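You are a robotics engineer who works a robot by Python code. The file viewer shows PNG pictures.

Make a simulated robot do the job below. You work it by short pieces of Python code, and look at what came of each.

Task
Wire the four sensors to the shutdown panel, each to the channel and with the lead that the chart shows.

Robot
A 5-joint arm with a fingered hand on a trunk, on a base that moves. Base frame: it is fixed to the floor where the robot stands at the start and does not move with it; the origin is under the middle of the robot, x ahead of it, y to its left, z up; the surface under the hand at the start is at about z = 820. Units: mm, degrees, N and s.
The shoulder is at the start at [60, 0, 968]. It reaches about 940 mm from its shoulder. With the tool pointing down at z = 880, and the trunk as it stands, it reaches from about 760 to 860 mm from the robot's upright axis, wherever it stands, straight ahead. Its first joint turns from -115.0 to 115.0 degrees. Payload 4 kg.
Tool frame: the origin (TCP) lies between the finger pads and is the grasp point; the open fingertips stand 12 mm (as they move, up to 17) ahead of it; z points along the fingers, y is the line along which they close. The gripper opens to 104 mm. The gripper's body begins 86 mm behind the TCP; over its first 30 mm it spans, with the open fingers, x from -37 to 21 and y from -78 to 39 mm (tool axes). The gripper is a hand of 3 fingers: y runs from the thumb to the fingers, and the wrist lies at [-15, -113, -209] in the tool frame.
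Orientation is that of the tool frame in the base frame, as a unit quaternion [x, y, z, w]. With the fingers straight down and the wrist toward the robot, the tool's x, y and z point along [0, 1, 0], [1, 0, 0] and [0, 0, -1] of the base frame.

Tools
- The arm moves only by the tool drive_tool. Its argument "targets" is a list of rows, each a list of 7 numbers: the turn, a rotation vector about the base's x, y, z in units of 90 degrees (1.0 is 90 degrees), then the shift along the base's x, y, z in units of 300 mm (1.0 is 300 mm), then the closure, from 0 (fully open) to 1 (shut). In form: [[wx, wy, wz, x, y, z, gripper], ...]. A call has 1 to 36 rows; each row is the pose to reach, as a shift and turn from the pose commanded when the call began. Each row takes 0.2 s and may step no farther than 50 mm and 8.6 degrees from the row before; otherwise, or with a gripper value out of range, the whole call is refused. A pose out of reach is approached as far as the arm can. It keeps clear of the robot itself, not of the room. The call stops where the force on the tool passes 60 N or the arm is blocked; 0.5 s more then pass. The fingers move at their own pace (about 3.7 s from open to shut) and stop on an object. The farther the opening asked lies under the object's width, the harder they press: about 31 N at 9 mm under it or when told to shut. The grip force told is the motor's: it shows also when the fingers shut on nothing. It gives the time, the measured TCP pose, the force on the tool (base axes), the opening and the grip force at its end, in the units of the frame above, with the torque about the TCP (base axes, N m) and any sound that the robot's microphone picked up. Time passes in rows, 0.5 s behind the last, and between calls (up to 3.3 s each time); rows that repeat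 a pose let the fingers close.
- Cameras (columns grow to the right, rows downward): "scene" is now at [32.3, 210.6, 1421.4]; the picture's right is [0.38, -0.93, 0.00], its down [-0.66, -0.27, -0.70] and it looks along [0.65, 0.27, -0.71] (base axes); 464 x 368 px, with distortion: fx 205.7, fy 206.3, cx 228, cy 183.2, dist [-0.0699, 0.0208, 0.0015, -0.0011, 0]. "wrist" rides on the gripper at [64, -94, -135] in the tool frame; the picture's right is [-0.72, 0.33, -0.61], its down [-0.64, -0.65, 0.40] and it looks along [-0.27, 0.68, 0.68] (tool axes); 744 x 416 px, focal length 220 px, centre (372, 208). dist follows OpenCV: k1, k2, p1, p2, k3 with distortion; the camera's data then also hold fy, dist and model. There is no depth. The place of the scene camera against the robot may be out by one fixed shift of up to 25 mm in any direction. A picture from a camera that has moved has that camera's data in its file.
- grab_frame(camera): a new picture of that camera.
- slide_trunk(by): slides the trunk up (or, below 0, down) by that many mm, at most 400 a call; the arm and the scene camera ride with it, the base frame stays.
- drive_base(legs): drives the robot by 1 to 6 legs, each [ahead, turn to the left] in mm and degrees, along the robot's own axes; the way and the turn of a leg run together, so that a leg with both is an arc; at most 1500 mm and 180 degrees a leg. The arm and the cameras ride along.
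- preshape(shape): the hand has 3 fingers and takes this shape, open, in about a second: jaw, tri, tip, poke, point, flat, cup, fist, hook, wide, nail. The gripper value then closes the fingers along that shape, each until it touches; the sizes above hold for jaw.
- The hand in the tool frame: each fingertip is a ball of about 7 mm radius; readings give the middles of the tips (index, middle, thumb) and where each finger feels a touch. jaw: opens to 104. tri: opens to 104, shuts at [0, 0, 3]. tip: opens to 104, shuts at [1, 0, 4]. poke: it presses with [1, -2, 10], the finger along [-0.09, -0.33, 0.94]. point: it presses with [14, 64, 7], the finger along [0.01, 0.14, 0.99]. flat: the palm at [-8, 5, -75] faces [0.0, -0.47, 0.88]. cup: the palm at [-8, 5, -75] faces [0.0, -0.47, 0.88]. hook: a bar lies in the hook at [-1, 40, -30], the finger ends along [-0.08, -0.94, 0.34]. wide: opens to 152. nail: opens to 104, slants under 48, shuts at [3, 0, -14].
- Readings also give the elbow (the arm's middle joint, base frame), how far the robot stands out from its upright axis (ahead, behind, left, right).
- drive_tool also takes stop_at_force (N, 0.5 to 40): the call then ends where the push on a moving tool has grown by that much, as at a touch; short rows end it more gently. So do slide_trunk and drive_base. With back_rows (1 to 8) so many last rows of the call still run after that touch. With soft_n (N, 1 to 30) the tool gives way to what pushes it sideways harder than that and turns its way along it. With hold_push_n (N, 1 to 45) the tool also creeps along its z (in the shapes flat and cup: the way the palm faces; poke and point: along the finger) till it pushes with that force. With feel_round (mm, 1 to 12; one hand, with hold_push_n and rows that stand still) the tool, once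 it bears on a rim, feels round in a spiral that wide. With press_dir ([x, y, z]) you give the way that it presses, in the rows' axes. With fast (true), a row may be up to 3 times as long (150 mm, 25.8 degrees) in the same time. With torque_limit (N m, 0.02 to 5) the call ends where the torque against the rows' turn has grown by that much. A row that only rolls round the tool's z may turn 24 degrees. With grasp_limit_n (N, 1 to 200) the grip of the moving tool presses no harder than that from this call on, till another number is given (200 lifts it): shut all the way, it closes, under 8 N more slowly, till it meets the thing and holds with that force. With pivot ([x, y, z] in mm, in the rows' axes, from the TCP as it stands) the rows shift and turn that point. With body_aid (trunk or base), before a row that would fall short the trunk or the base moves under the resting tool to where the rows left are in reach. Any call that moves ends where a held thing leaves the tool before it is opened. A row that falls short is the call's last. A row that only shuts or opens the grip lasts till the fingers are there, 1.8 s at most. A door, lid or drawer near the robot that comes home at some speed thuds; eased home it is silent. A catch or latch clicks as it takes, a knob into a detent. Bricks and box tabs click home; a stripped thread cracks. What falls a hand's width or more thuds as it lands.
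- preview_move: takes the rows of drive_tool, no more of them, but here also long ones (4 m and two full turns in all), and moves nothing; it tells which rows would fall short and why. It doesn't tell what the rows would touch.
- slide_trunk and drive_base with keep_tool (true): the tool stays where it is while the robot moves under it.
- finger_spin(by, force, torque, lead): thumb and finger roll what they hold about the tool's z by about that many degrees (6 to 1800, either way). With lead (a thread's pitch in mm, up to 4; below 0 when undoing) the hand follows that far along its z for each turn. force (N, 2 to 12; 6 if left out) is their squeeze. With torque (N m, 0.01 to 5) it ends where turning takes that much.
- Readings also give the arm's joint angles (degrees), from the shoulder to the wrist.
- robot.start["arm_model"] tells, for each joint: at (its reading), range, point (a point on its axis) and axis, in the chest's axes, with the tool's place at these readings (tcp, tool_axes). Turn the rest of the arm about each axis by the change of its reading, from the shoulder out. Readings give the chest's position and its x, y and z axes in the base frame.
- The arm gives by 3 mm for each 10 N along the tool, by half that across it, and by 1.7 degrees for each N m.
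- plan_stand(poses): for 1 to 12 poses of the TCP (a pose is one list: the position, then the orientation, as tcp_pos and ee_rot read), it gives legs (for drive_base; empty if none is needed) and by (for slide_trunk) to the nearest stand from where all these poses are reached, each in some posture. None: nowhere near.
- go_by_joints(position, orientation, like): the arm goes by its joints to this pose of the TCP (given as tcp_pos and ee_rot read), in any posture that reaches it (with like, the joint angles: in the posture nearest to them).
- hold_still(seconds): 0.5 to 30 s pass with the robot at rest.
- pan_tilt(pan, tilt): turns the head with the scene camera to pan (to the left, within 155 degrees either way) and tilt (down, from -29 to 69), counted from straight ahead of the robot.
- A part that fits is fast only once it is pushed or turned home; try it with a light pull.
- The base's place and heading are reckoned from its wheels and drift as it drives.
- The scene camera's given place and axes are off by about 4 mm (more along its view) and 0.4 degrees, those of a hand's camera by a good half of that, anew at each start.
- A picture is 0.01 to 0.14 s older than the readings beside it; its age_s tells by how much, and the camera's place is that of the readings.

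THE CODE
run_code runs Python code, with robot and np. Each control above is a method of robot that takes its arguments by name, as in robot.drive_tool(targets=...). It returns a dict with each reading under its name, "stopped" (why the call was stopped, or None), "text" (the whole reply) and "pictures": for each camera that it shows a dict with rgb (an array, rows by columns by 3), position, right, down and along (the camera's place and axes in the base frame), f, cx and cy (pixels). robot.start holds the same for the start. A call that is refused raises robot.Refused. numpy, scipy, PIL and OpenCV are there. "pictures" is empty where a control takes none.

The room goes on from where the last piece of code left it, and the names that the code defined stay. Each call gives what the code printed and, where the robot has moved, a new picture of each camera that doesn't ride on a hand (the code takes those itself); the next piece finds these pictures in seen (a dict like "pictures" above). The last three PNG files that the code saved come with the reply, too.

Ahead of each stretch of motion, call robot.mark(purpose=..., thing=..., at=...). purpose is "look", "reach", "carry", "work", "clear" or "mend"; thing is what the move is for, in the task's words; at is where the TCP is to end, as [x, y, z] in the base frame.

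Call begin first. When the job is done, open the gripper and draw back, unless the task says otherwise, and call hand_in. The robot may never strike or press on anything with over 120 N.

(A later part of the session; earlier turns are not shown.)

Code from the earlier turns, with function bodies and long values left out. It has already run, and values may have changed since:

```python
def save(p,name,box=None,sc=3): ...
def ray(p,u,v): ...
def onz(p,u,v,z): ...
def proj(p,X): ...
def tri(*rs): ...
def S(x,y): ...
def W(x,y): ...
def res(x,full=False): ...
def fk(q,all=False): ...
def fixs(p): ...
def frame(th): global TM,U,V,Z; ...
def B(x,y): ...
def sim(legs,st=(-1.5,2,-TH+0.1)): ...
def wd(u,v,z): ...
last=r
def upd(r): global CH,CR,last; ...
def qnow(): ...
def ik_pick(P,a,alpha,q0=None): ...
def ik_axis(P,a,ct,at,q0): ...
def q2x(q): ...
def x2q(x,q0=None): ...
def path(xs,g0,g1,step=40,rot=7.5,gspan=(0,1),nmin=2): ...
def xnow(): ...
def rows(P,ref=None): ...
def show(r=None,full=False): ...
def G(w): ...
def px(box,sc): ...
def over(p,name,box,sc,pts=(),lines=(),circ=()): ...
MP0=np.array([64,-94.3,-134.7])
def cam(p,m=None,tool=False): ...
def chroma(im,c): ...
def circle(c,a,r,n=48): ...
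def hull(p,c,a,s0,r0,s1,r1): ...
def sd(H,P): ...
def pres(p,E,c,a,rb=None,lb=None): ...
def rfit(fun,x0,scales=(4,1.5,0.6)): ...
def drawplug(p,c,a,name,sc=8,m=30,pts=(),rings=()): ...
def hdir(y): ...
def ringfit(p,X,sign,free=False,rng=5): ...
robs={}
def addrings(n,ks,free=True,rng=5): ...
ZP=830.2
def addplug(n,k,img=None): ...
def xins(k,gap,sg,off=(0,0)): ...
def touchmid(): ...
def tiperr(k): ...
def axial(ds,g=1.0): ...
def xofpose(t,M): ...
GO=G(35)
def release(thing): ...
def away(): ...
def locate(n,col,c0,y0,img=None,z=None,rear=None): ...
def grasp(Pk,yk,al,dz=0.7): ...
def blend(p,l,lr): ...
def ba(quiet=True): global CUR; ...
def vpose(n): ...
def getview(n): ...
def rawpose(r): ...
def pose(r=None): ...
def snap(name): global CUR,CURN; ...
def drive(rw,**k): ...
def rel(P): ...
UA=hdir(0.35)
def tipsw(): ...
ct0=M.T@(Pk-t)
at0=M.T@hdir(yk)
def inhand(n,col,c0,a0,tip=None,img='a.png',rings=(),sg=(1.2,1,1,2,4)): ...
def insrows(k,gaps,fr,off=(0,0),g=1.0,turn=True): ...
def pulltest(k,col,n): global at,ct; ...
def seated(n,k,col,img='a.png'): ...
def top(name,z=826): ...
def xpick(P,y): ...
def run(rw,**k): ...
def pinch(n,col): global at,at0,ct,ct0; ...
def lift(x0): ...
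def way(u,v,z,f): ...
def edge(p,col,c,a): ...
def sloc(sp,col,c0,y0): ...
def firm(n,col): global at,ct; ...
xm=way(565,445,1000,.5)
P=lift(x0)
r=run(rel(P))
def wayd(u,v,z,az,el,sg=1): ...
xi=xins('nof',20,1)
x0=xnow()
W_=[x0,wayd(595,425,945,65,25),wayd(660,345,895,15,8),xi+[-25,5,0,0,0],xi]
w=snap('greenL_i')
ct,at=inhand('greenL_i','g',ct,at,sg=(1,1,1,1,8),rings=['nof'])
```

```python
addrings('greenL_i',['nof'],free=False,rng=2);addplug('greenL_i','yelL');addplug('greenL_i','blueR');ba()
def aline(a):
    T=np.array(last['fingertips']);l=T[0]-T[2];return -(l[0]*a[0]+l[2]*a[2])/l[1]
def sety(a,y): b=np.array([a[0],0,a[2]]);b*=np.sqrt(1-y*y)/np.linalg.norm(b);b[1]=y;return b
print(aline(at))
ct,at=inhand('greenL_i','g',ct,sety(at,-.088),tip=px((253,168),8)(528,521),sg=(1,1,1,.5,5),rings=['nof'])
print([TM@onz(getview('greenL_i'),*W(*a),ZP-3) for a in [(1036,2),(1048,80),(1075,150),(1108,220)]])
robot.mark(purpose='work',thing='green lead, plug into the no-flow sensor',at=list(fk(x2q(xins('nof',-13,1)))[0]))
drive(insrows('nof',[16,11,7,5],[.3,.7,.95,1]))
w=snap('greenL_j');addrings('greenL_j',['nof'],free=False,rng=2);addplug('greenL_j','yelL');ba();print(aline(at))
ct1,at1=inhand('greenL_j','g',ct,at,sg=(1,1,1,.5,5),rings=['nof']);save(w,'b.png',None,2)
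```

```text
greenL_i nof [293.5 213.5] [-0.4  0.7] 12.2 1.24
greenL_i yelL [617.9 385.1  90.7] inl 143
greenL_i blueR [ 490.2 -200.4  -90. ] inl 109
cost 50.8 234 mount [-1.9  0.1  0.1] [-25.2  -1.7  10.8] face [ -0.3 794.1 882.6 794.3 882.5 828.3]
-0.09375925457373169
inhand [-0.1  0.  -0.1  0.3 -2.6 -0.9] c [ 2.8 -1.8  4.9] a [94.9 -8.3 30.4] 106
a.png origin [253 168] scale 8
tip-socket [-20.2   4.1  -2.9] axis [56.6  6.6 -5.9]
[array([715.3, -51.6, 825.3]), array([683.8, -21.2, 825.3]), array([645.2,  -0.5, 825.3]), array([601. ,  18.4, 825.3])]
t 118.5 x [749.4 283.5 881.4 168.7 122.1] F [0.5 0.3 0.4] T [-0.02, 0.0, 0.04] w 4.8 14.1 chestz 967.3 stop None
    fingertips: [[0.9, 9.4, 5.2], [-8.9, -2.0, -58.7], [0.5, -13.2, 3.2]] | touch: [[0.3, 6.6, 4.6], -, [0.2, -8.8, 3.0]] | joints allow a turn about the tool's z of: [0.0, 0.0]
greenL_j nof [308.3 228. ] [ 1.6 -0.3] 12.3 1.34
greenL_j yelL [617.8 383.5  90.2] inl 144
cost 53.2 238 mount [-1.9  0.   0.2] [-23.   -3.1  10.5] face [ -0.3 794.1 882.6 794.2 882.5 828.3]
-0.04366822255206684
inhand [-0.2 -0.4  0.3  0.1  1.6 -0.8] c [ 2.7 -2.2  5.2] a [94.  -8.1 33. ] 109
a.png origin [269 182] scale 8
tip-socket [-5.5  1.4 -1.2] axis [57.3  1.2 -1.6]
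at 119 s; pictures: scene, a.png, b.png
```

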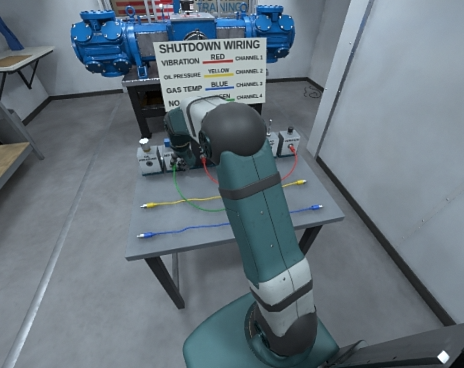

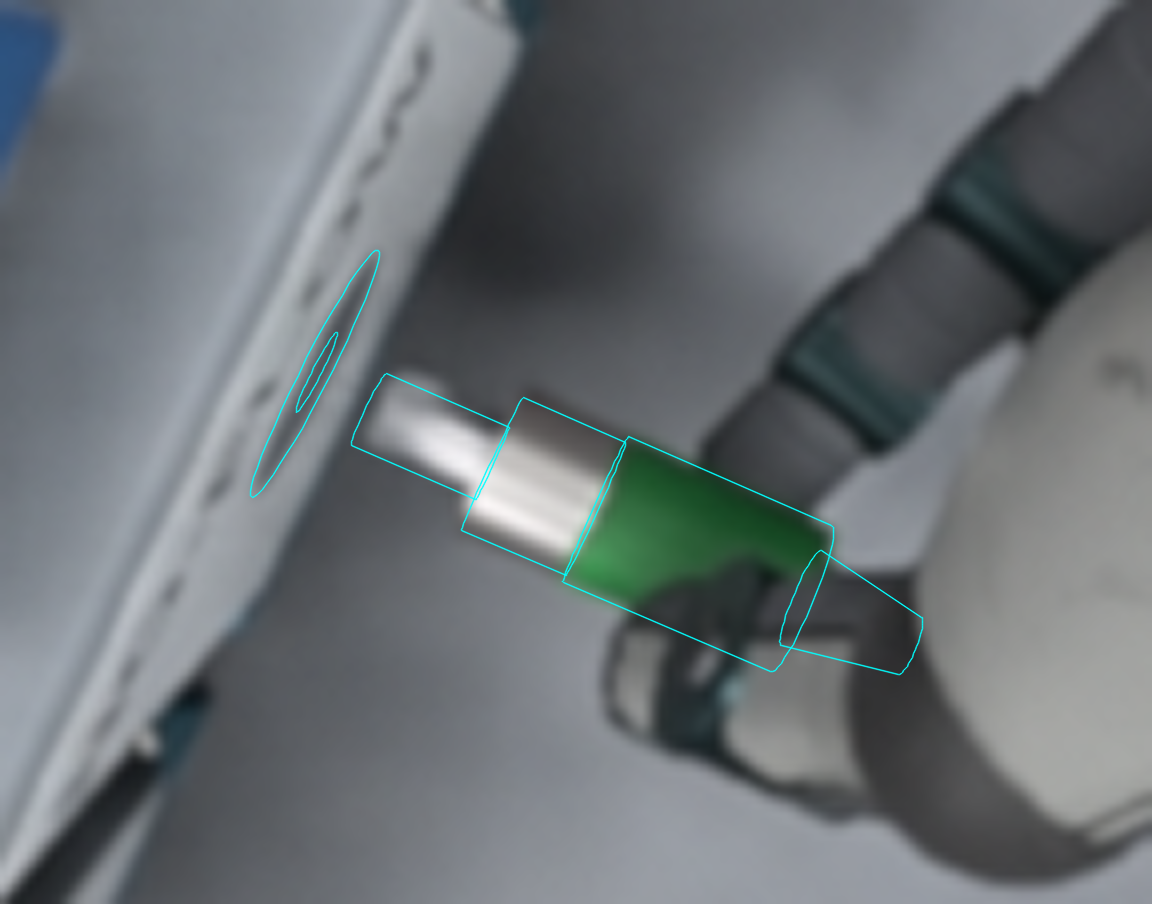

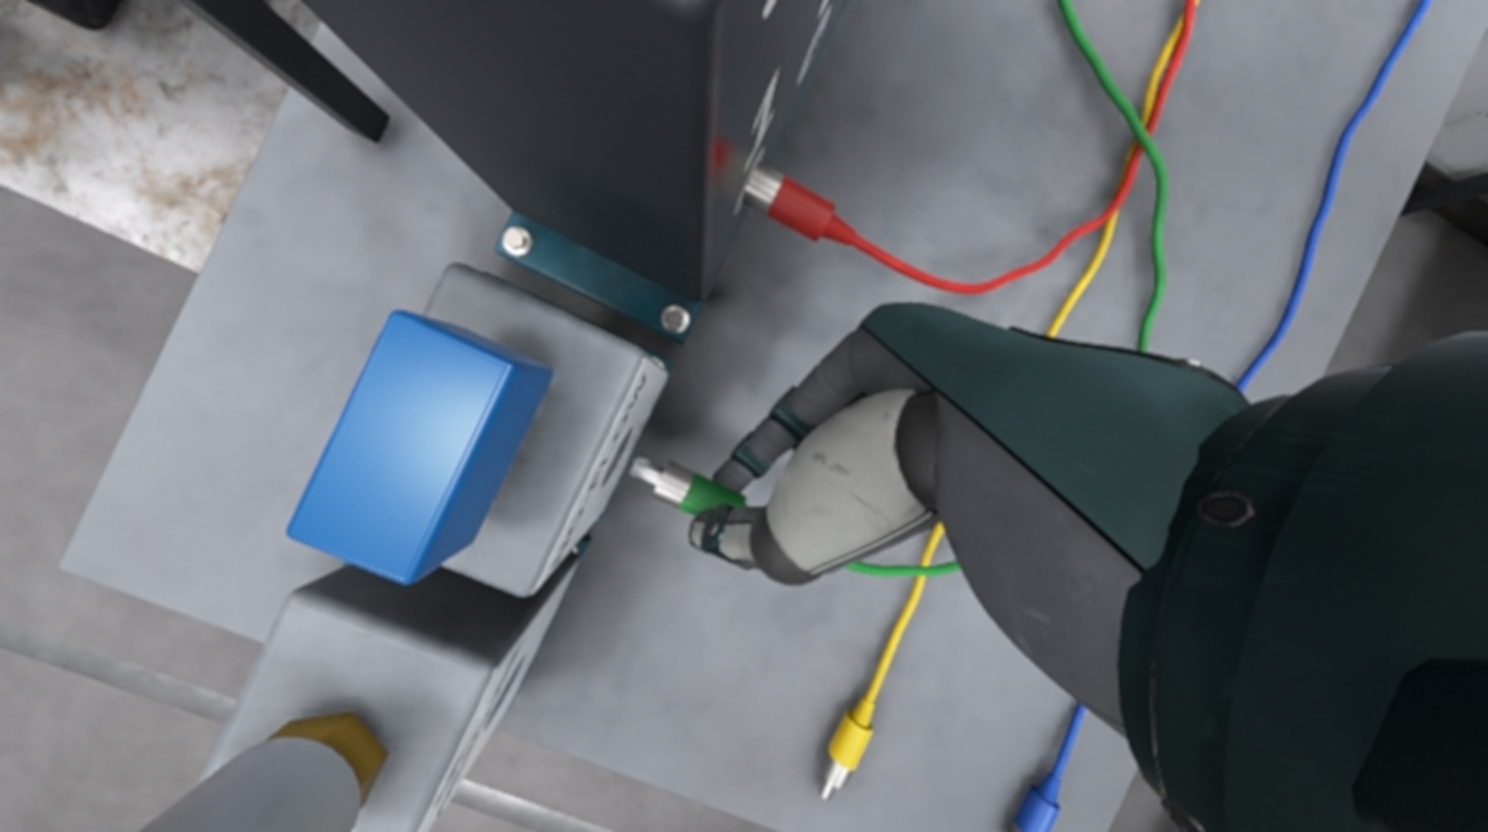

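```python
ct,at=inhand('greenL_j','g',ct,sety(at,-.075),tip=px((269,182),8)(398,415),sg=(1,1,1,.5,5),rings=['nof'])
drive(insrows('nof',[3.5,1.8,.3,-1.2,-2.7,-4.2,-5.7,-7.2],[.6,1],off=(.1,-.1),turn=False),stop_at_force=4.5);print(tiperr('nof'))
w=snap('greenL_k');addrings('greenL_k',['nof'],free=False,rng=2);addplug('greenL_k','yelL');ba();print(aline(at))
ct1,at1=inhand('greenL_k','g',ct,at,sg=(1,1,1,.5,5),rings=['nof'])
```

```text
inhand [-0.1 -0.5  0.2  0.2  1.1 -0.8] c [ 2.8 -2.3  5.1] a [94.4 -7.1 32.2] 109
a.png origin [269 182] scale 8
tip-socket [-5.4  0.9 -1.1] axis [57.3  0.5 -1.6]
t 120.6 x [756.6 283.4 882.6 168.8 121.8] F [-1.6 -0.3  0.8] T [0.04, 0.01, 0.02] w 4.0 23.3 chestz 967.3 stop stopped in row 8: the force on the tool changed by as much as was asked; the commanded pose now lies on the row's line, as far along as the tool got
    fingertips: [[0.9, 9.4, 5.2], [-8.9, -2.0, -58.7], [-0.8, -13.1, 2.4]] | touch: [[0.9, 6.4, 5.1], -, [0.5, -8.4, 3.1]] | joints allow a turn about the tool's z of: [0.0, 0.0] | stopped in row 8: the force on the tool changed by as much as was asked; the commanded pose now lies on the row's line, as far along as the tool got
[1.2 0.5 0.1]
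greenL_k nof [317.6 232.1] [1.6 0.2] 12.6 0.65
greenL_k yelL [616.7 384.   90.6] inl 141
cost 56.9 242 mount [-2.  -0.1  0.2] [-19.8  -5.   10.6] face [ -0.3 794.1 882.5 794.1 882.6 828.4]
-0.11139833356587318
inhand [-0.5  0.3  0.   0.   2.6 -0.7] c [ 2.3 -2.   5.1] a [92.8 -7.1 36.5] 106
a.png origin [279 187] scale 8
tip-socket [ 1.6  1.8 -1.6] axis [57.2  2.3 -3.5]
at 121 s; pictures: scene, a.png
```

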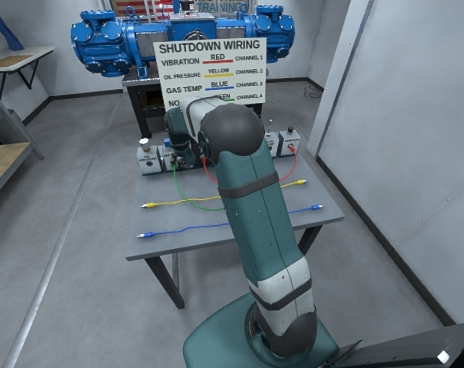

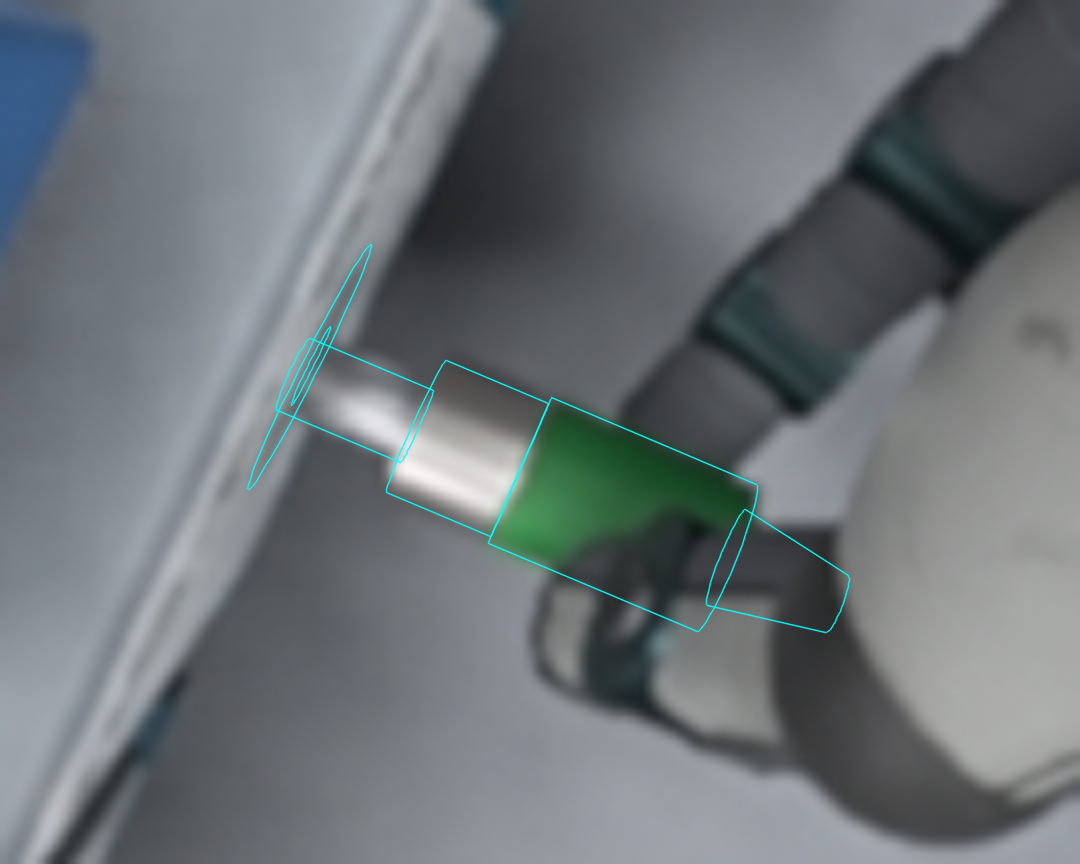

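```python
del robs['greenL_k','nof']
drive(axial([1.5,3,4.5,6,7.5]),stop_at_force=11);print(tiperr('nof'))
w=snap('greenL_l');print(aline(at))
ct1,at1=inhand('greenL_l','g',ct,at,sg=(2,1,1,1,5),rings=['nof'])
```

```text
t 122.3 x [758.9 282.6 882.5 168.9 121.6] F [-5.3 -0.6  0.1] T [0.0, 0.02, -0.01] w 3.6 31.2 chestz 967.3 stop stopped in row 5: the force on the tool changed by as much as was asked; the commanded pose now lies on the row's line, as far along as the tool got
    fingertips: [[0.6, 10.8, 4.9], [-8.9, -2.0, -58.7], [-2.2, -12.3, 1.7]] | touch: [[0.5, 6.0, 5.0], -, [-1.1, -6.8, 3.1]] | joints allow a turn about the tool's z of: [0.0, 0.0] | stopped in row 5: the force on the tool changed by as much as was asked; the commanded pose now lies on the row's line, as far along as the tool got
[ 3.7 -0.3 -0.2]
-0.15903510682535063
inhand [-1.8  1.3 -0.3 -0.6  4.4 -0.5] c [ 0.9 -1.   4.7] a [91.6 -8.2 39.3] 107
a.png origin [280 189] scale 8
tip-socket [ 1.6  1.2 -2.8] axis [57.   3.9 -4.5]
at 122 s; pictures: scene, a.png
```

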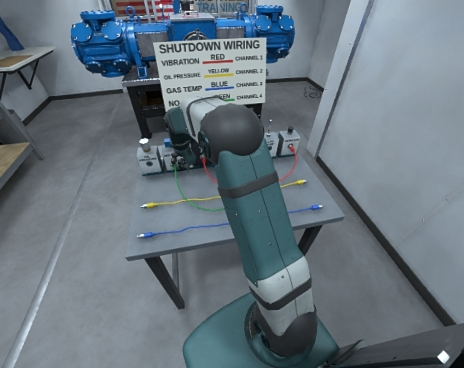

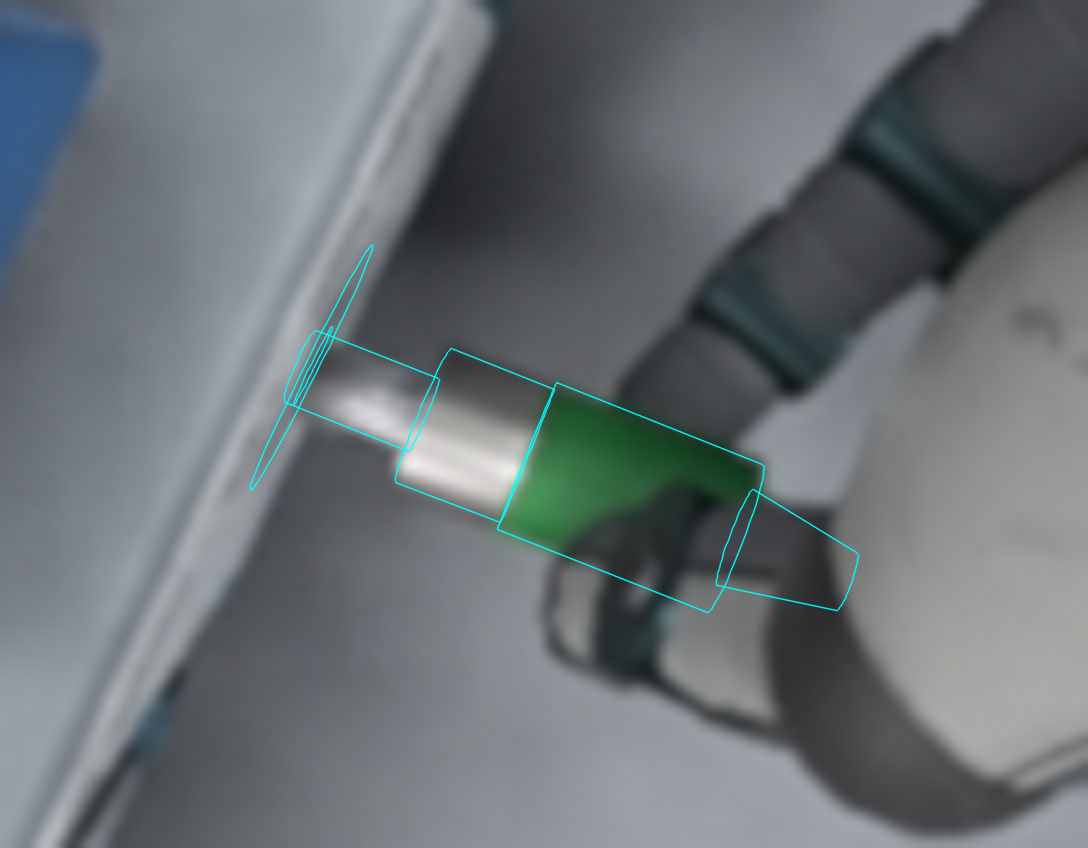

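```python
def wiggle(offs,n=2.5):
    t,M=pose();a0=M@at;q=ik_axis(t+M@ct,a0,ct,at,qnow());ref=fk(q)
    return drive(rows([fk(ik_axis(t+M@ct+wd(*o),a0,ct,at,q))+(1,) for o in offs],ref),hold_push_n=n,press_dir=list(UA))
wiggle([(-1.5,-.4,.6),(-1.5,-.8,1.5),(-1.5,-.8,2.5),(-1.5,-.5,3),(-1.5,-.5,3)]);print(tiperr('nof'))
w=snap('greenL_m');print(aline(at))
ct1,at1=inhand('greenL_m','g',ct,at,sg=(2,1,1,1,5),rings=['nof'])
```

```text
t 123.8 x [758.6 281.7 884.  168.5 121.7] F [-1.2 -1.  -1.6] T [-0.08, 0.09, 0.01] w 5.1 23.2 chestz 967.2 stop None
    fingertips: [[6.3, 10.5, 6.4], [-8.4, -1.3, -59.6], [4.0, -12.2, 3.3]] | touch: [[5.5, 6.3, 5.6], -, [3.5, -9.0, 3.0]] | joints allow a turn about the tool's z of: [0.0, 0.0]
[ 3.4 -1.3  1.6]
-0.13962504293456654
inhand [ 3.1  0.5 -0.   0.1  3.8 -0.6] c [ 5.9 -1.8  5.1] a [92.1 -7.  38.3] 111
a.png origin [279 189] scale 8
tip-socket [ 6.6 -0.8  0.3] axis [57.1  2.9 -4.2]
at 124 s; pictures: scene, a.png
```

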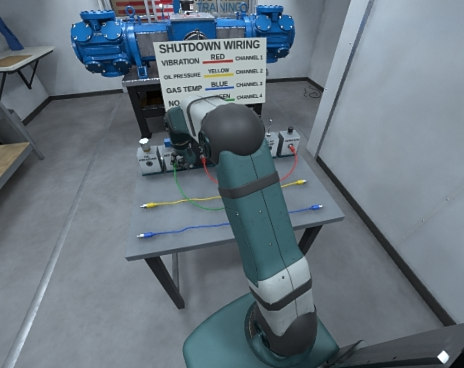

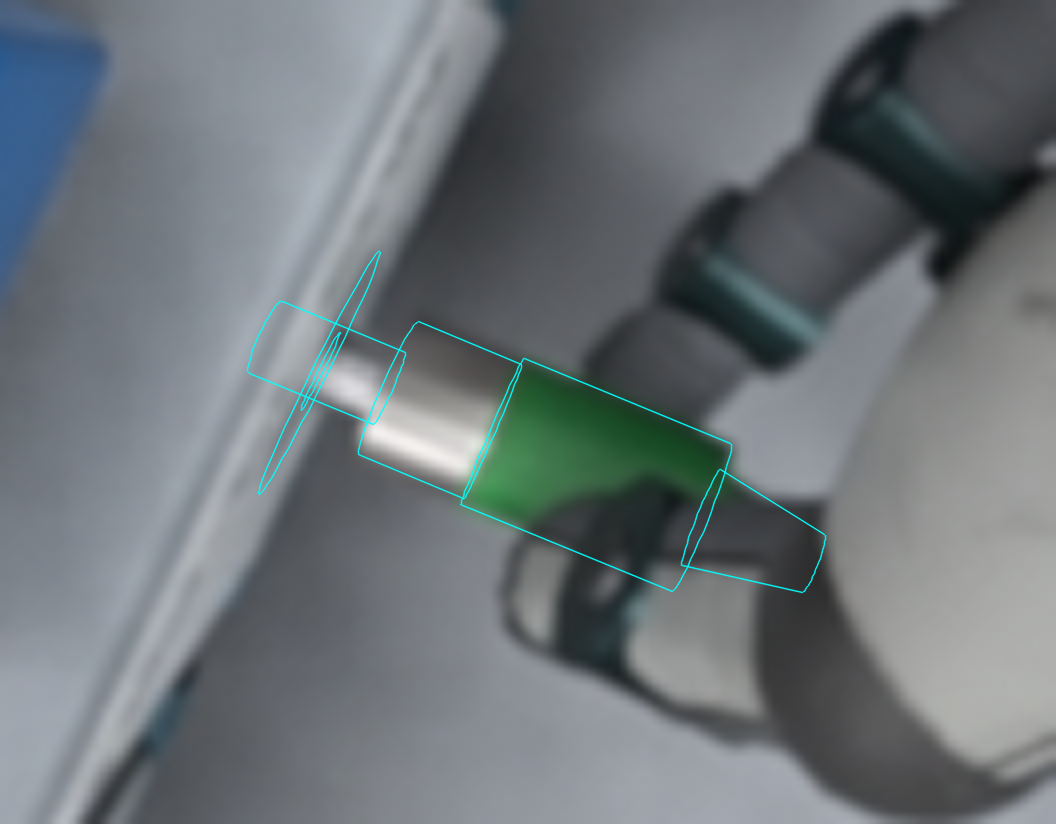

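```python
def home(off=(0,0),d=22.5,F=19):
    t,M=pose();a0=M@at;q=ik_axis(t+M@ct,a0,ct,at,qnow());ref=fk(q)
    return drive(rows([fk(ik_axis(t+M@ct+s_*UA+min(1,s_/4)*wd(0,*off),a0,ct,at,q))+(1,) for s_ in np.arange(1.5,d+.1,1.5)],ref),stop_at_force=F,grasp_limit_n=200)
r=home((1.2,-.8));print(tiperr('nof'))
w=snap('greenL_n');seated('greenL_n','nof','g')
```

```text
t 128.1 x [773.1 282.9 883.2 169.3 121.4] F [-7.8 -1.7  0.1] T [0.02, 0.01, -0.03] w 3.0 30.6 chestz 967.3 stop stopped in row 15: the force on the tool changed by as much as was asked; the commanded pose now lies on the row's line, as far along as the tool got
    fingertips: [[1.3, 10.8, 5.5], [-9.8, -1.5, -58.7], [-3.3, -11.6, 2.2]] | touch: [[-0.3, 6.6, 4.5], -, [-3.4, -7.6, 2.1]] | joints allow a turn about the tool's z of: [0.0, 0.0] | heard: snap | stopped in row 15: the force on the tool changed by as much as was asked; the commanded pose now lies on the row's line, as far along as the tool got
[17.8 -0.1  0.4]
seated nof depth,side [12.  -0.4] 71
a.png origin [288 196] scale 6
at 128 s; pictures: scene, a.png
```

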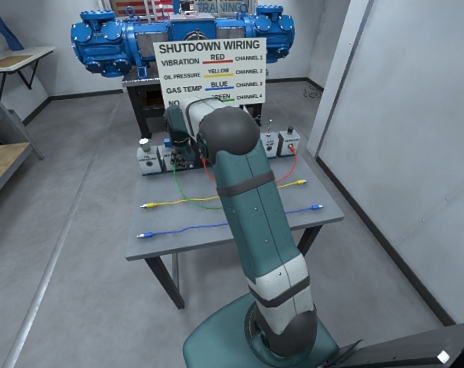

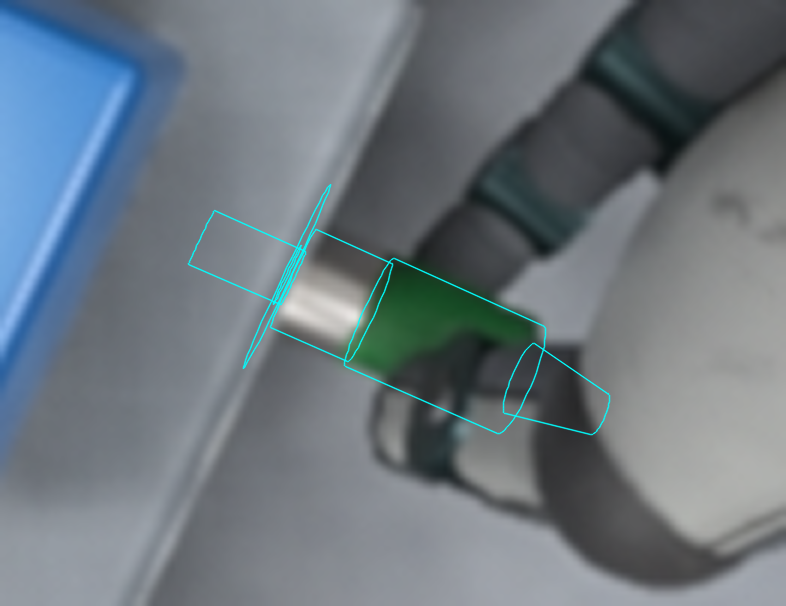

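```python
def pulltest(k,col,n,thing):
    F=float(np.array(last['ft_force'])@UA);d=(F-4)/1.4
    r=drive(axial([d*.4,d*.75,d]));F=float(np.array(r['ft_force'])@UA)
    if F<2: r=drive(axial([(F-4.5)/1.6]));F=float(np.array(r['ft_force'])@UA)
    snap(n);dp=seated(n,k,col);print('pull',F)
    if F>2: release(thing);w=snap(n+'r');seated(n+'r',k,col);save(w,'b.png',None,2)
pulltest('nof','g','greenL_o','green lead, plug in the no-flow sensor');sp=top('c.png')
```

```text
t 129.1 x [769.9 283.7 883.3 168.4 121.9] F [ 9.3  0.1 -0.9] T [-0.01, -0.04, -0.01] w 3.0 30.7 chestz 968.5 stop None
    fingertips: [[1.3, 10.8, 5.5], [-9.8, -1.5, -58.7], [-2.3, -12.5, 2.5]] | touch: [[0.2, 6.8, 4.7], -, [-1.6, -8.0, 2.4]] | joints allow a turn about the tool's z of: [0.0, 0.0]
seated nof depth,side [11.6  0.5] 71
a.png origin [285 193] scale 6
pull 9.260878373076055
t 131.2 x [769.5 283.9 883.6 168.4 121.9] F [-0.2 -0.8  0.3] T [0.0, -0.02, 0.04] w 34.3 0.0 chestz 968.5 stop None
    mean force: [0.57, -0.32, -0.68] | fingertips: [[-0.2, 24.5, 3.9], [-9.1, -3.7, -48.2], [-0.5, -24.6, 2.8]] | joints allow a turn about the tool's z of: [0.0, 0.0]
seated nof depth,side [11.2 -0.3] 92
a.png origin [285 193] scale 6
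at 131 s; pictures: scene, a.png, b.png, c.png
```

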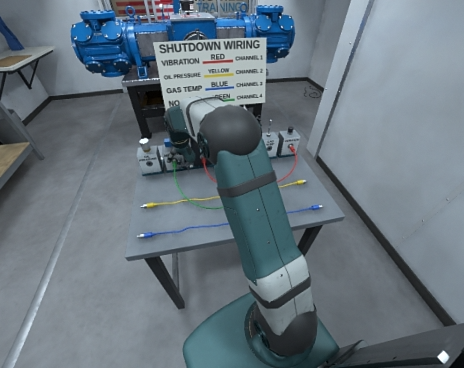

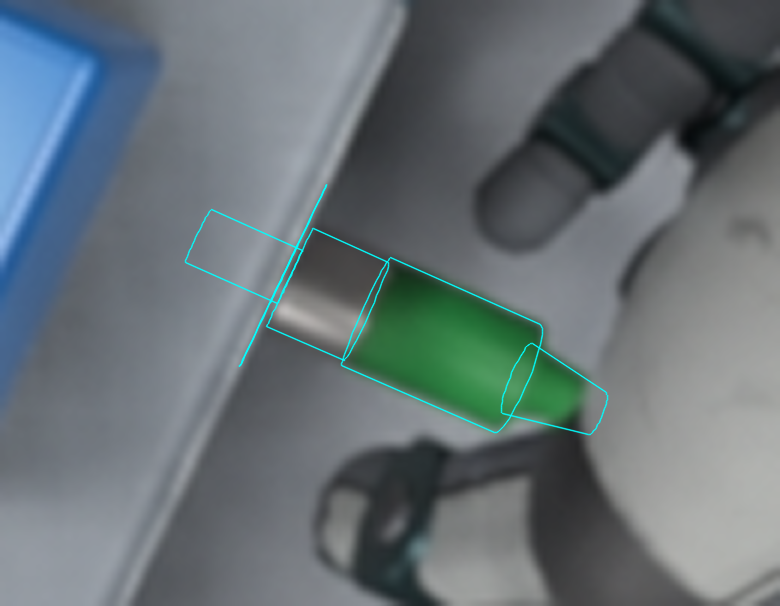

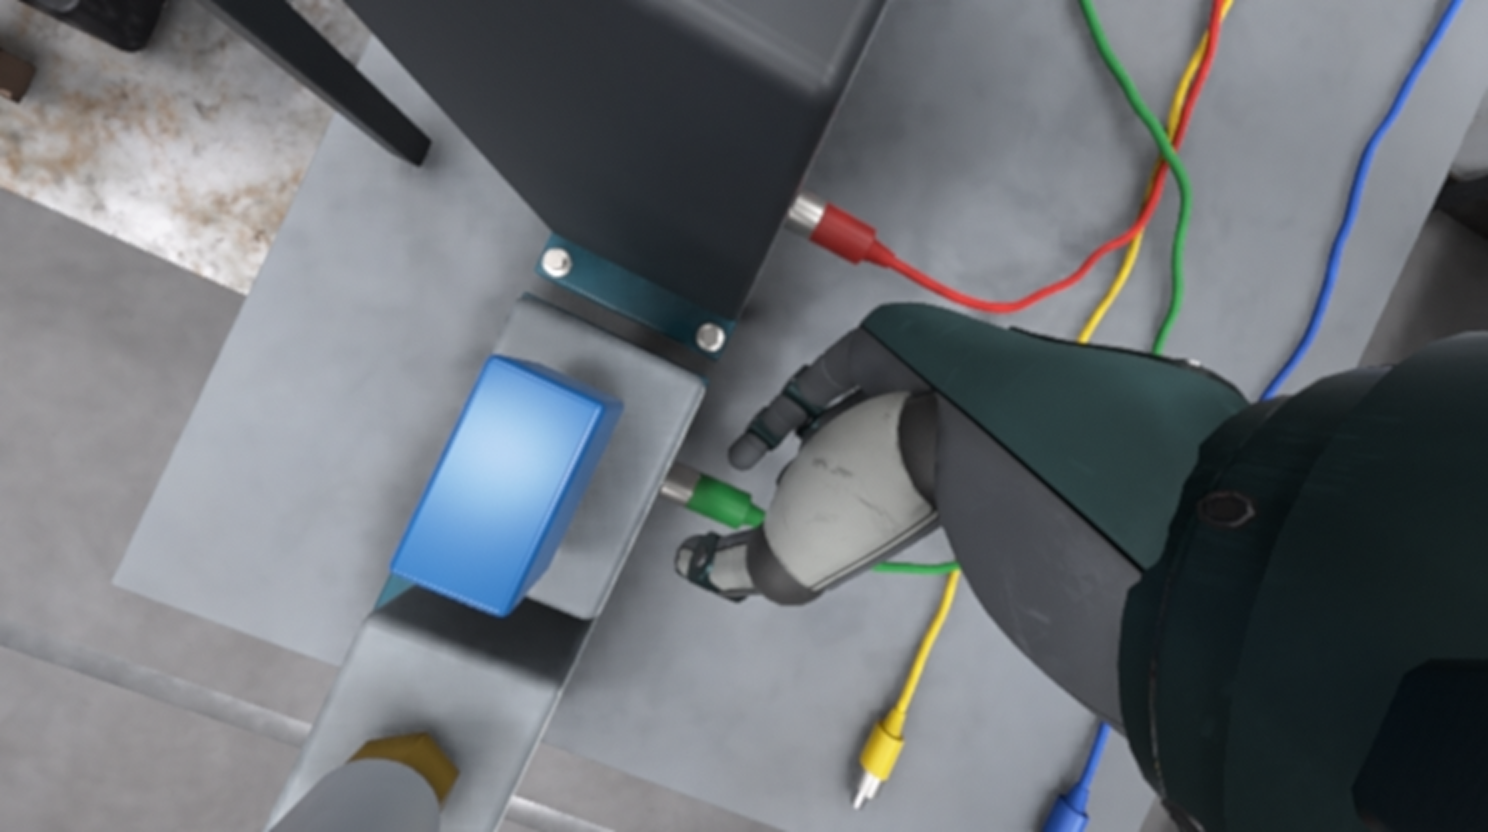

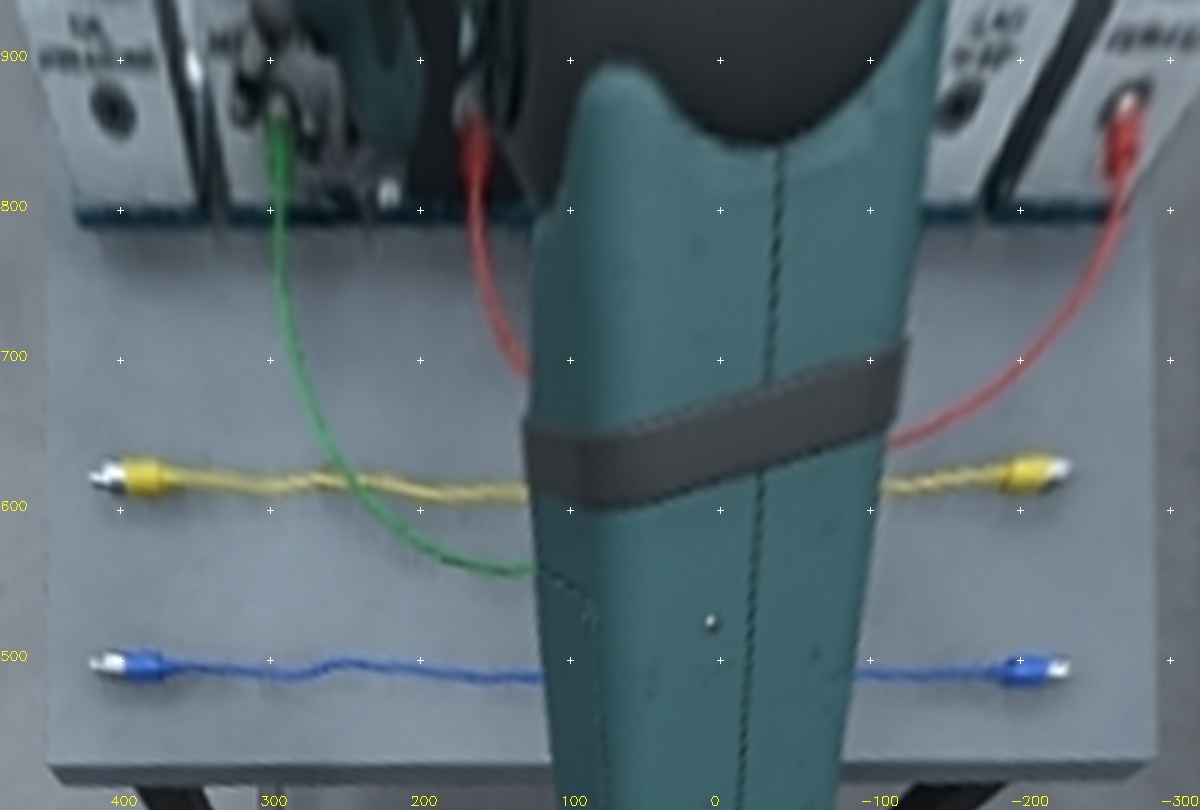

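```python
xp=xpick(wd(730,-72,ZP),-68);xh=xp+[-25,25,80,0,0];A=away();mid=(A[-1]+xh)/2;mid[:3]=[690,110,960];print(xp)
robot.mark(purpose='mend',thing='green lead, fallen plug',at=list(fk(x2q(xp))[0]))
run(rel(path(A+[mid,xh+[-10,30,30,0,0],xh],GO,GO,step=42,rot=8)))
w=snap('g2_h');save(w,'b.png',None,2);sp=top('c.png')
```

```text
[730.8 -72.  828.4 133.8 -46.2]
t 135.9 x [702.7 -46.2 910.4 133.9 -46.4] F [-0.7 -0.   0.4] T [-0.04, -0.04, 0.0] w 34.6 0.1 chestz 968.5 stop None
    fingertips: [[-0.2, 24.5, 3.9], [-9.1, -3.7, -48.2], [-0.5, -24.6, 2.8]] | joints allow a turn about the tool's z of: [0.0, 0.0]
at 136 s; pictures: scene, b.png, c.png
```

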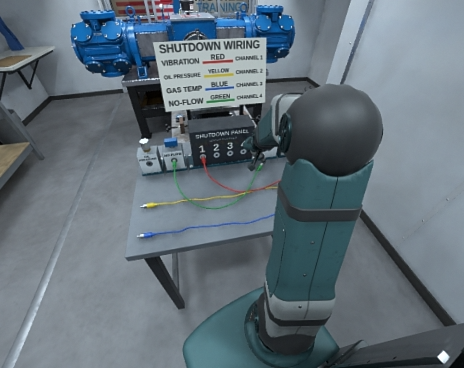

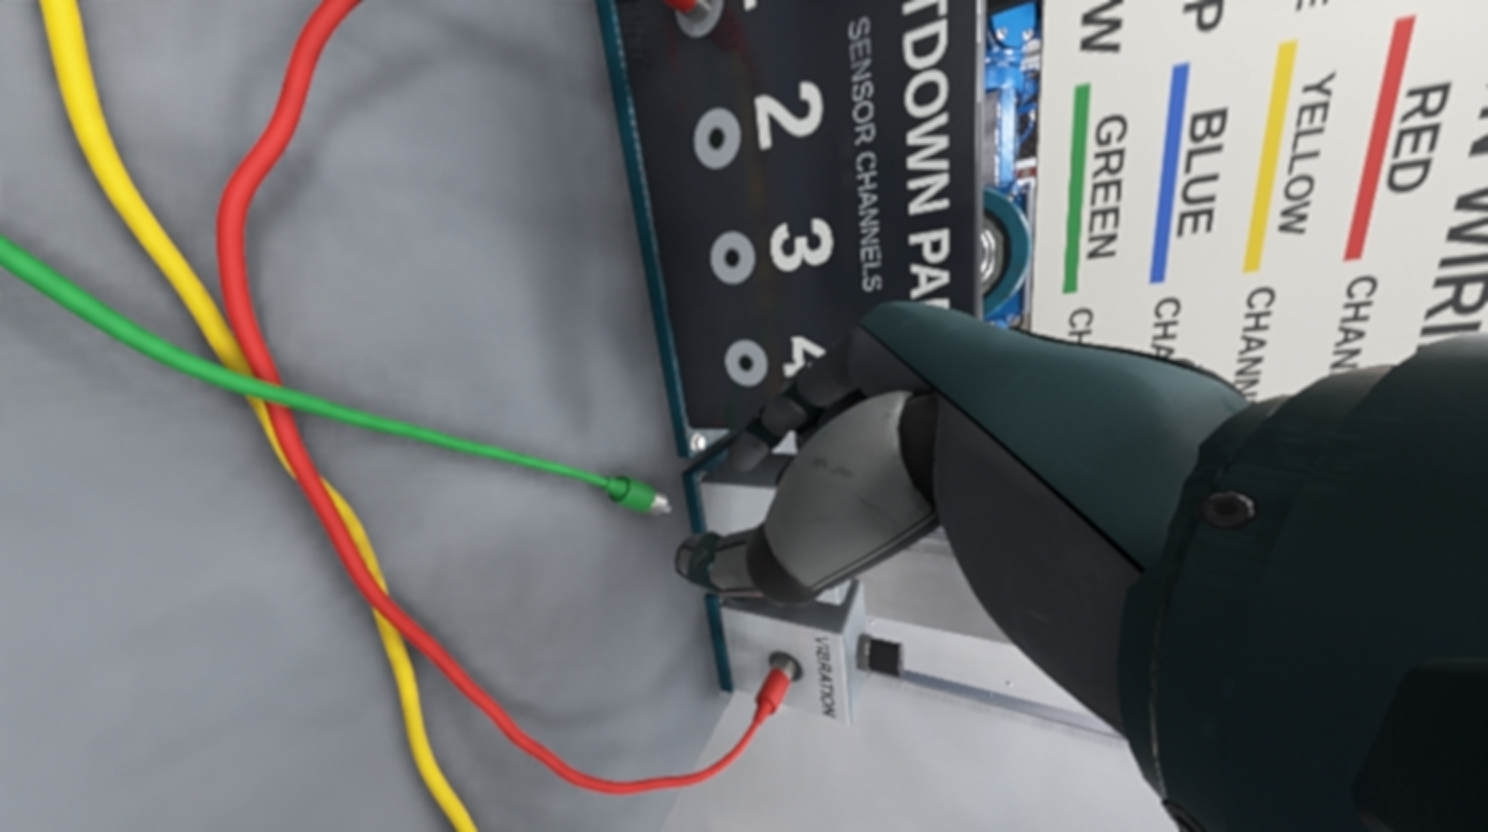

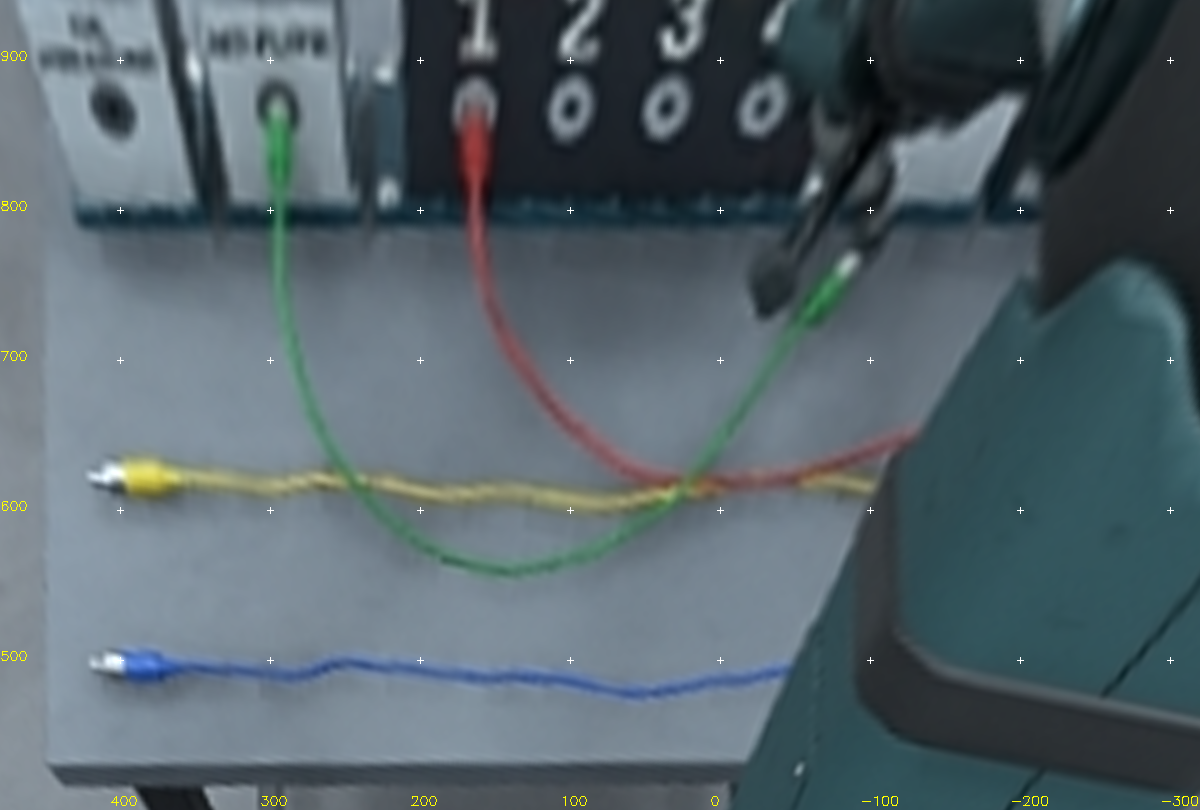

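```python
addrings('g2_h',['2','3','4']);ba(False)
Pk,yk=locate('g2_h','g',TM@onz(getview('g2_h'),*W(637,495),ZP),-42,'a.png')
print([TM@onz(getview('g2_h'),*W(*a),ZP) for a in [(669,508),(606,484),(560,468),(500,454)]])
for y in (-42,-48,-54,-60,-66):
    for al in (-1,4,8,12,16):
        try:
            q=ik_pick(Pk,hdir(y),al);t,M,pts=fk(q,True);print(y,al,q,'beta',np.degrees(np.arcsin((M.T@hdir(y))[2])).round(),'cam',TM@(t+M@MP0),'wrist',TM@pts[3])
        except AssertionError: print(y,al,'no')
```

```text
g2_h 2 [357.9  69. ] [ 0.6 -0. ] 13.4 1.92
g2_h 3 [365.6 128.6] [0.6 0.2] 13.4 1.94
g2_h 4 [372.5 181.2] [0.5 0.3] 13.5 1.94
cost 57.1 246 mount [-2.  -0.1  0.1] [-19.3  -5.2  11. ] face [ -0.3 794.  882.7 794.1 882.7 828.5]
{'1': [793.7, 167.1, 882.7], '2': [793.9, 109.0, 882.8], '3': [794.2, 51.1, 882.7], '4': [794.4, -6.9, 882.8], 'blueR': [489.8, -200.6, 828.5], 'gas': [795.2, -124.1, 882.6], 'greenL': [664.3, 342.0, 828.5], 'greenR': [667.4, -241.8, 828.3], 'nof': [793.0, 285.2, 882.7], 'oil': [792.5, 384.7, 882.7], 'redL': [715.0, 342.7, 828.6], 'redR': [745.7, -238.3, 828.5], 'vib': [795.8, -224.1, 882.7], 'yelL': [618.6, 383.7, 828.7], 'yelR': [621.2, -200.5, 828.3]}

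g2_h g [739.3 -68.7 -39.8] inl 100
a.png origin [274 212] scale 8
[array([768.4, -93. , 828.5]), array([722.6, -55.3, 828.5]), array([697.9, -35.8, 828.5]), array([672.2, -18.8, 828.5])]
-42 -1 no
-42 4 no
-42 8 no
-42 12 no
-42 16 no
-48 -1 [ 26.4  37.  129.  -67.6 -84.9] beta 80.0 cam [570.1 -22.7 791.4] wrist [516.9  10.1 882.3]
-48 4 [ 26.4  41.6 128.4 -78.5 -83.9] beta 85.0 cam [576.  -22.5 771.1] wrist [512.2  10.8 854.7]
-48 8 [ 26.5  43.6 127.9 -83.1 -81.2] beta 86.0 cam [579.9 -20.1 762.7] wrist [511.1  10.4 843.4]
-48 12 [ 26.6  44.9 127.5 -86.3 -77.9] beta 86.0 cam [583.2 -16.8 757.4] wrist [510.5   9.8 835.9]
-48 16 [ 26.8  46.  127.1 -88.9 -74.3] beta 85.0 cam [586.4 -13.2 753.4] wrist [510.1   8.9 829.9]
-54 -1 [ 27.1  26.3 123.5 -31.2 -67.3] beta 54.0 cam [575.7  -3.  860.5] wrist [553.6  -2.  968.6]
-54 4 [ 27.1  28.5 126.4 -43.4 -67. ] beta 59.0 cam [573.2  -2.2 838.9] wrist [538.1   1.1 943.5]
-54 8 [ 27.1  30.7 127.9 -52.  -66.1] beta 62.0 cam [573.4  -1.2 824. ] wrist [529.1   2.6 925. ]
-54 12 [ 27.2  32.9 128.7 -59.6 -64.7] beta 65.0 cam [574.7   0.1 811.2] wrist [522.5   3.5 908.3]
-54 16 [ 27.3  35.2 129.1 -66.1 -62.9] beta 66.0 cam [576.9   1.7 800.3] wrist [517.7   3.9 893.4]
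-60 -1 [ 27.6  25.  117.9 -15.6 -56.9] beta 42.0 cam [588.8   5.5 891.5] wrist [ 578.5  -11.2 1000. ]
-60 4 [ 27.7  25.6 121.9 -26.8 -56.7] beta 46.0 cam [582.9   6.9 872.5] wrist [560.4  -7.4 979.5]
-60 8 [ 27.7  26.7 124.3 -35.2 -56.2] beta 49.0 cam [580.2   8.1 858.2] wrist [548.4  -5.1 963.1]
-60 12 [ 27.7  28.1 126.2 -43.2 -55.2] beta 52.0 cam [578.9   9.4 845. ] wrist [538.6  -3.4 946.9]
-60 16 [ 27.8  29.9 127.5 -50.5 -53.9] beta 54.0 cam [578.7  10.7 832.9] wrist [530.5  -2.2 931.3]
-66 -1 [ 28.2  25.2 113.5  -6.  -48.2] beta 33.0 cam [602.1  11.1 911.7] wrist [ 596.7  -19.2 1017.6]
-66 4 [ 28.2  24.9 117.9 -16.2 -48.1] beta 37.0 cam [594.4  12.9 895.1] wrist [ 577.7  -15.1 1000.5]
-66 8 [ 28.2  25.3 120.8 -24.2 -47.6] beta 39.0 cam [589.8  14.3 882.1] wrist [564.5 -12.3 986.1]
-66 12 [ 28.3  26.  123.3 -31.9 -46.9] beta 42.0 cam [586.7  15.7 869.5] wrist [553.  -10.  971.4]
-66 16 [ 28.3  27.2 125.2 -39.4 -46. ] beta 44.0 cam [584.6  17.  857.5] wrist [543.   -8.2 956.5]
at 136 s; pictures: a.png
```

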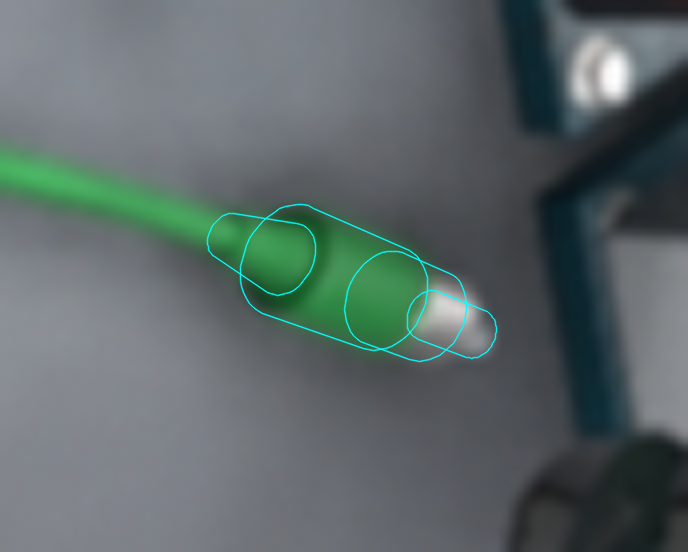

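```python
for y in (-40,-44,-47,-50,-53,-56):
    for al in (-8,-11,-14,-17):
        try:
            q=ik_pick(Pk,hdir(y),al);t,M,pts=fk(q,True);print(y,al,q,'beta',np.degrees(np.arcsin((M.T@hdir(y))[2])).round(),'cam',TM@(t+M@MP0),'wrist',TM@pts[3],'thumbbase',TM@(t+M@[24,-30,-55]))
        except AssertionError: print(y,al,'no')
save(sp,'a.png',(230,100,310,200),10)
```

```text
-40 -8 no
-40 -11 no
-40 -14 no
-40 -17 no
-44 -8 no
-44 -11 no
-44 -14 no
-44 -17 [ 26.2  26.6 123.7 -29.3 -88.6] beta 64.0 cam [568.1 -26.7 860.8] wrist [553.7   4.  965.8] thumbbase [675.1 -44.3 842.5]
-47 -8 [ 26.3  31.9 128.2 -52.7 -87. ] beta 74.0 cam [566.  -24.4 818.6] wrist [527.5   8.6 916.6] thumbbase [674.  -43.4 826.5]
-47 -11 [ 26.4  27.2 124.7 -34.  -82.6] beta 63.0 cam [568.6 -19.7 852.5] wrist [548.3   3.7 958.3] thumbbase [675.6 -41.9 840.1]
-47 -14 [ 26.6  25.3 119.6 -17.9 -79.1] beta 54.0 cam [576.1 -16.9 881.2] wrist [572.3  -1.9 990.5] thumbbase [679.1 -41.1 851.5]
-47 -17 [ 26.7  25.4 113.5  -3.4 -75.8] beta 45.0 cam [587.2 -15.1 906.7] wrist [ 599.    -8.1 1016.2] thumbbase [684.1 -40.7 861.4]
-50 -8 [ 26.7  25.9 122.3 -26.4 -74.8] beta 56.0 cam [573.9 -11.4 866.9] wrist [559.7  -0.7 975.8] thumbbase [678.3 -39.2 846.5]
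-50 -11 [ 26.8  25.2 118.5 -15.4 -73.2] beta 50.0 cam [580.  -10.7 886.4] wrist [577.3  -4.7 996.6] thumbbase [681.1 -39.1 854.1]
-50 -14 [ 26.9  25.3 113.7  -4.4 -71.4] beta 44.0 cam [588.6 -10.3 905.7] wrist [ 597.8   -9.4 1015.7] thumbbase [684.9 -39.2 861.5]
-50 -17 [ 27.   26.5 108.3   6.5 -69.3] beta 38.0 cam [599.5 -10.1 924.1] wrist [ 620.5  -14.7 1032.3] thumbbase [689.7 -39.4 868.4]
-53 -8 [ 27.   25.1 117.9 -14.7 -68. ] beta 47.0 cam [583.   -5.4 889. ] wrist [579.3  -6.9 999.3] thumbbase [682.7 -37.5 855.6]
-53 -11 [ 27.1  25.3 114.   -5.5 -66.9] beta 43.0 cam [590.   -5.5 904.9] wrist [ 596.3  -10.7 1014.9] thumbbase [685.8 -37.8 861.6]
-53 -14 [ 27.2  26.1 109.5   3.7 -65.6] beta 38.0 cam [599.   -5.8 920.5] wrist [ 615.2  -15.1 1029.3] thumbbase [689.7 -38.1 867.4]
-53 -17 [ 27.3  27.7 104.4  12.9 -64. ] beta 33.0 cam [609.8  -6.3 935.4] wrist [ 635.7  -20.  1041.7] thumbbase [694.3 -38.5 873. ]
-56 -8 [ 27.3  25.2 114.4  -6.8 -62.5] beta 41.0 cam [591.6  -1.  904.2] wrist [ 594.4  -12.1 1013.9] thumbbase [686.7 -36.5 861.7]
-56 -11 [ 27.4  25.9 110.5   1.4 -61.7] beta 37.0 cam [599.2  -1.7 917.8] wrist [ 610.7  -15.9 1026.6] thumbbase [690.  -36.9 866.8]
-56 -14 [ 27.4  27.1 106.2   9.6 -60.6] beta 33.0 cam [608.2  -2.4 931.1] wrist [ 628.5  -20.1 1038.1] thumbbase [693.9 -37.4 871.7]
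-56 -17 [ 27.5  28.8 101.4  17.7 -59.3] beta 29.0 cam [618.7  -3.2 943.7] wrist [ 647.5  -24.7 1048. ] thumbbase [698.3 -37.9 876.3]
at 136 s; pictures: a.png
```

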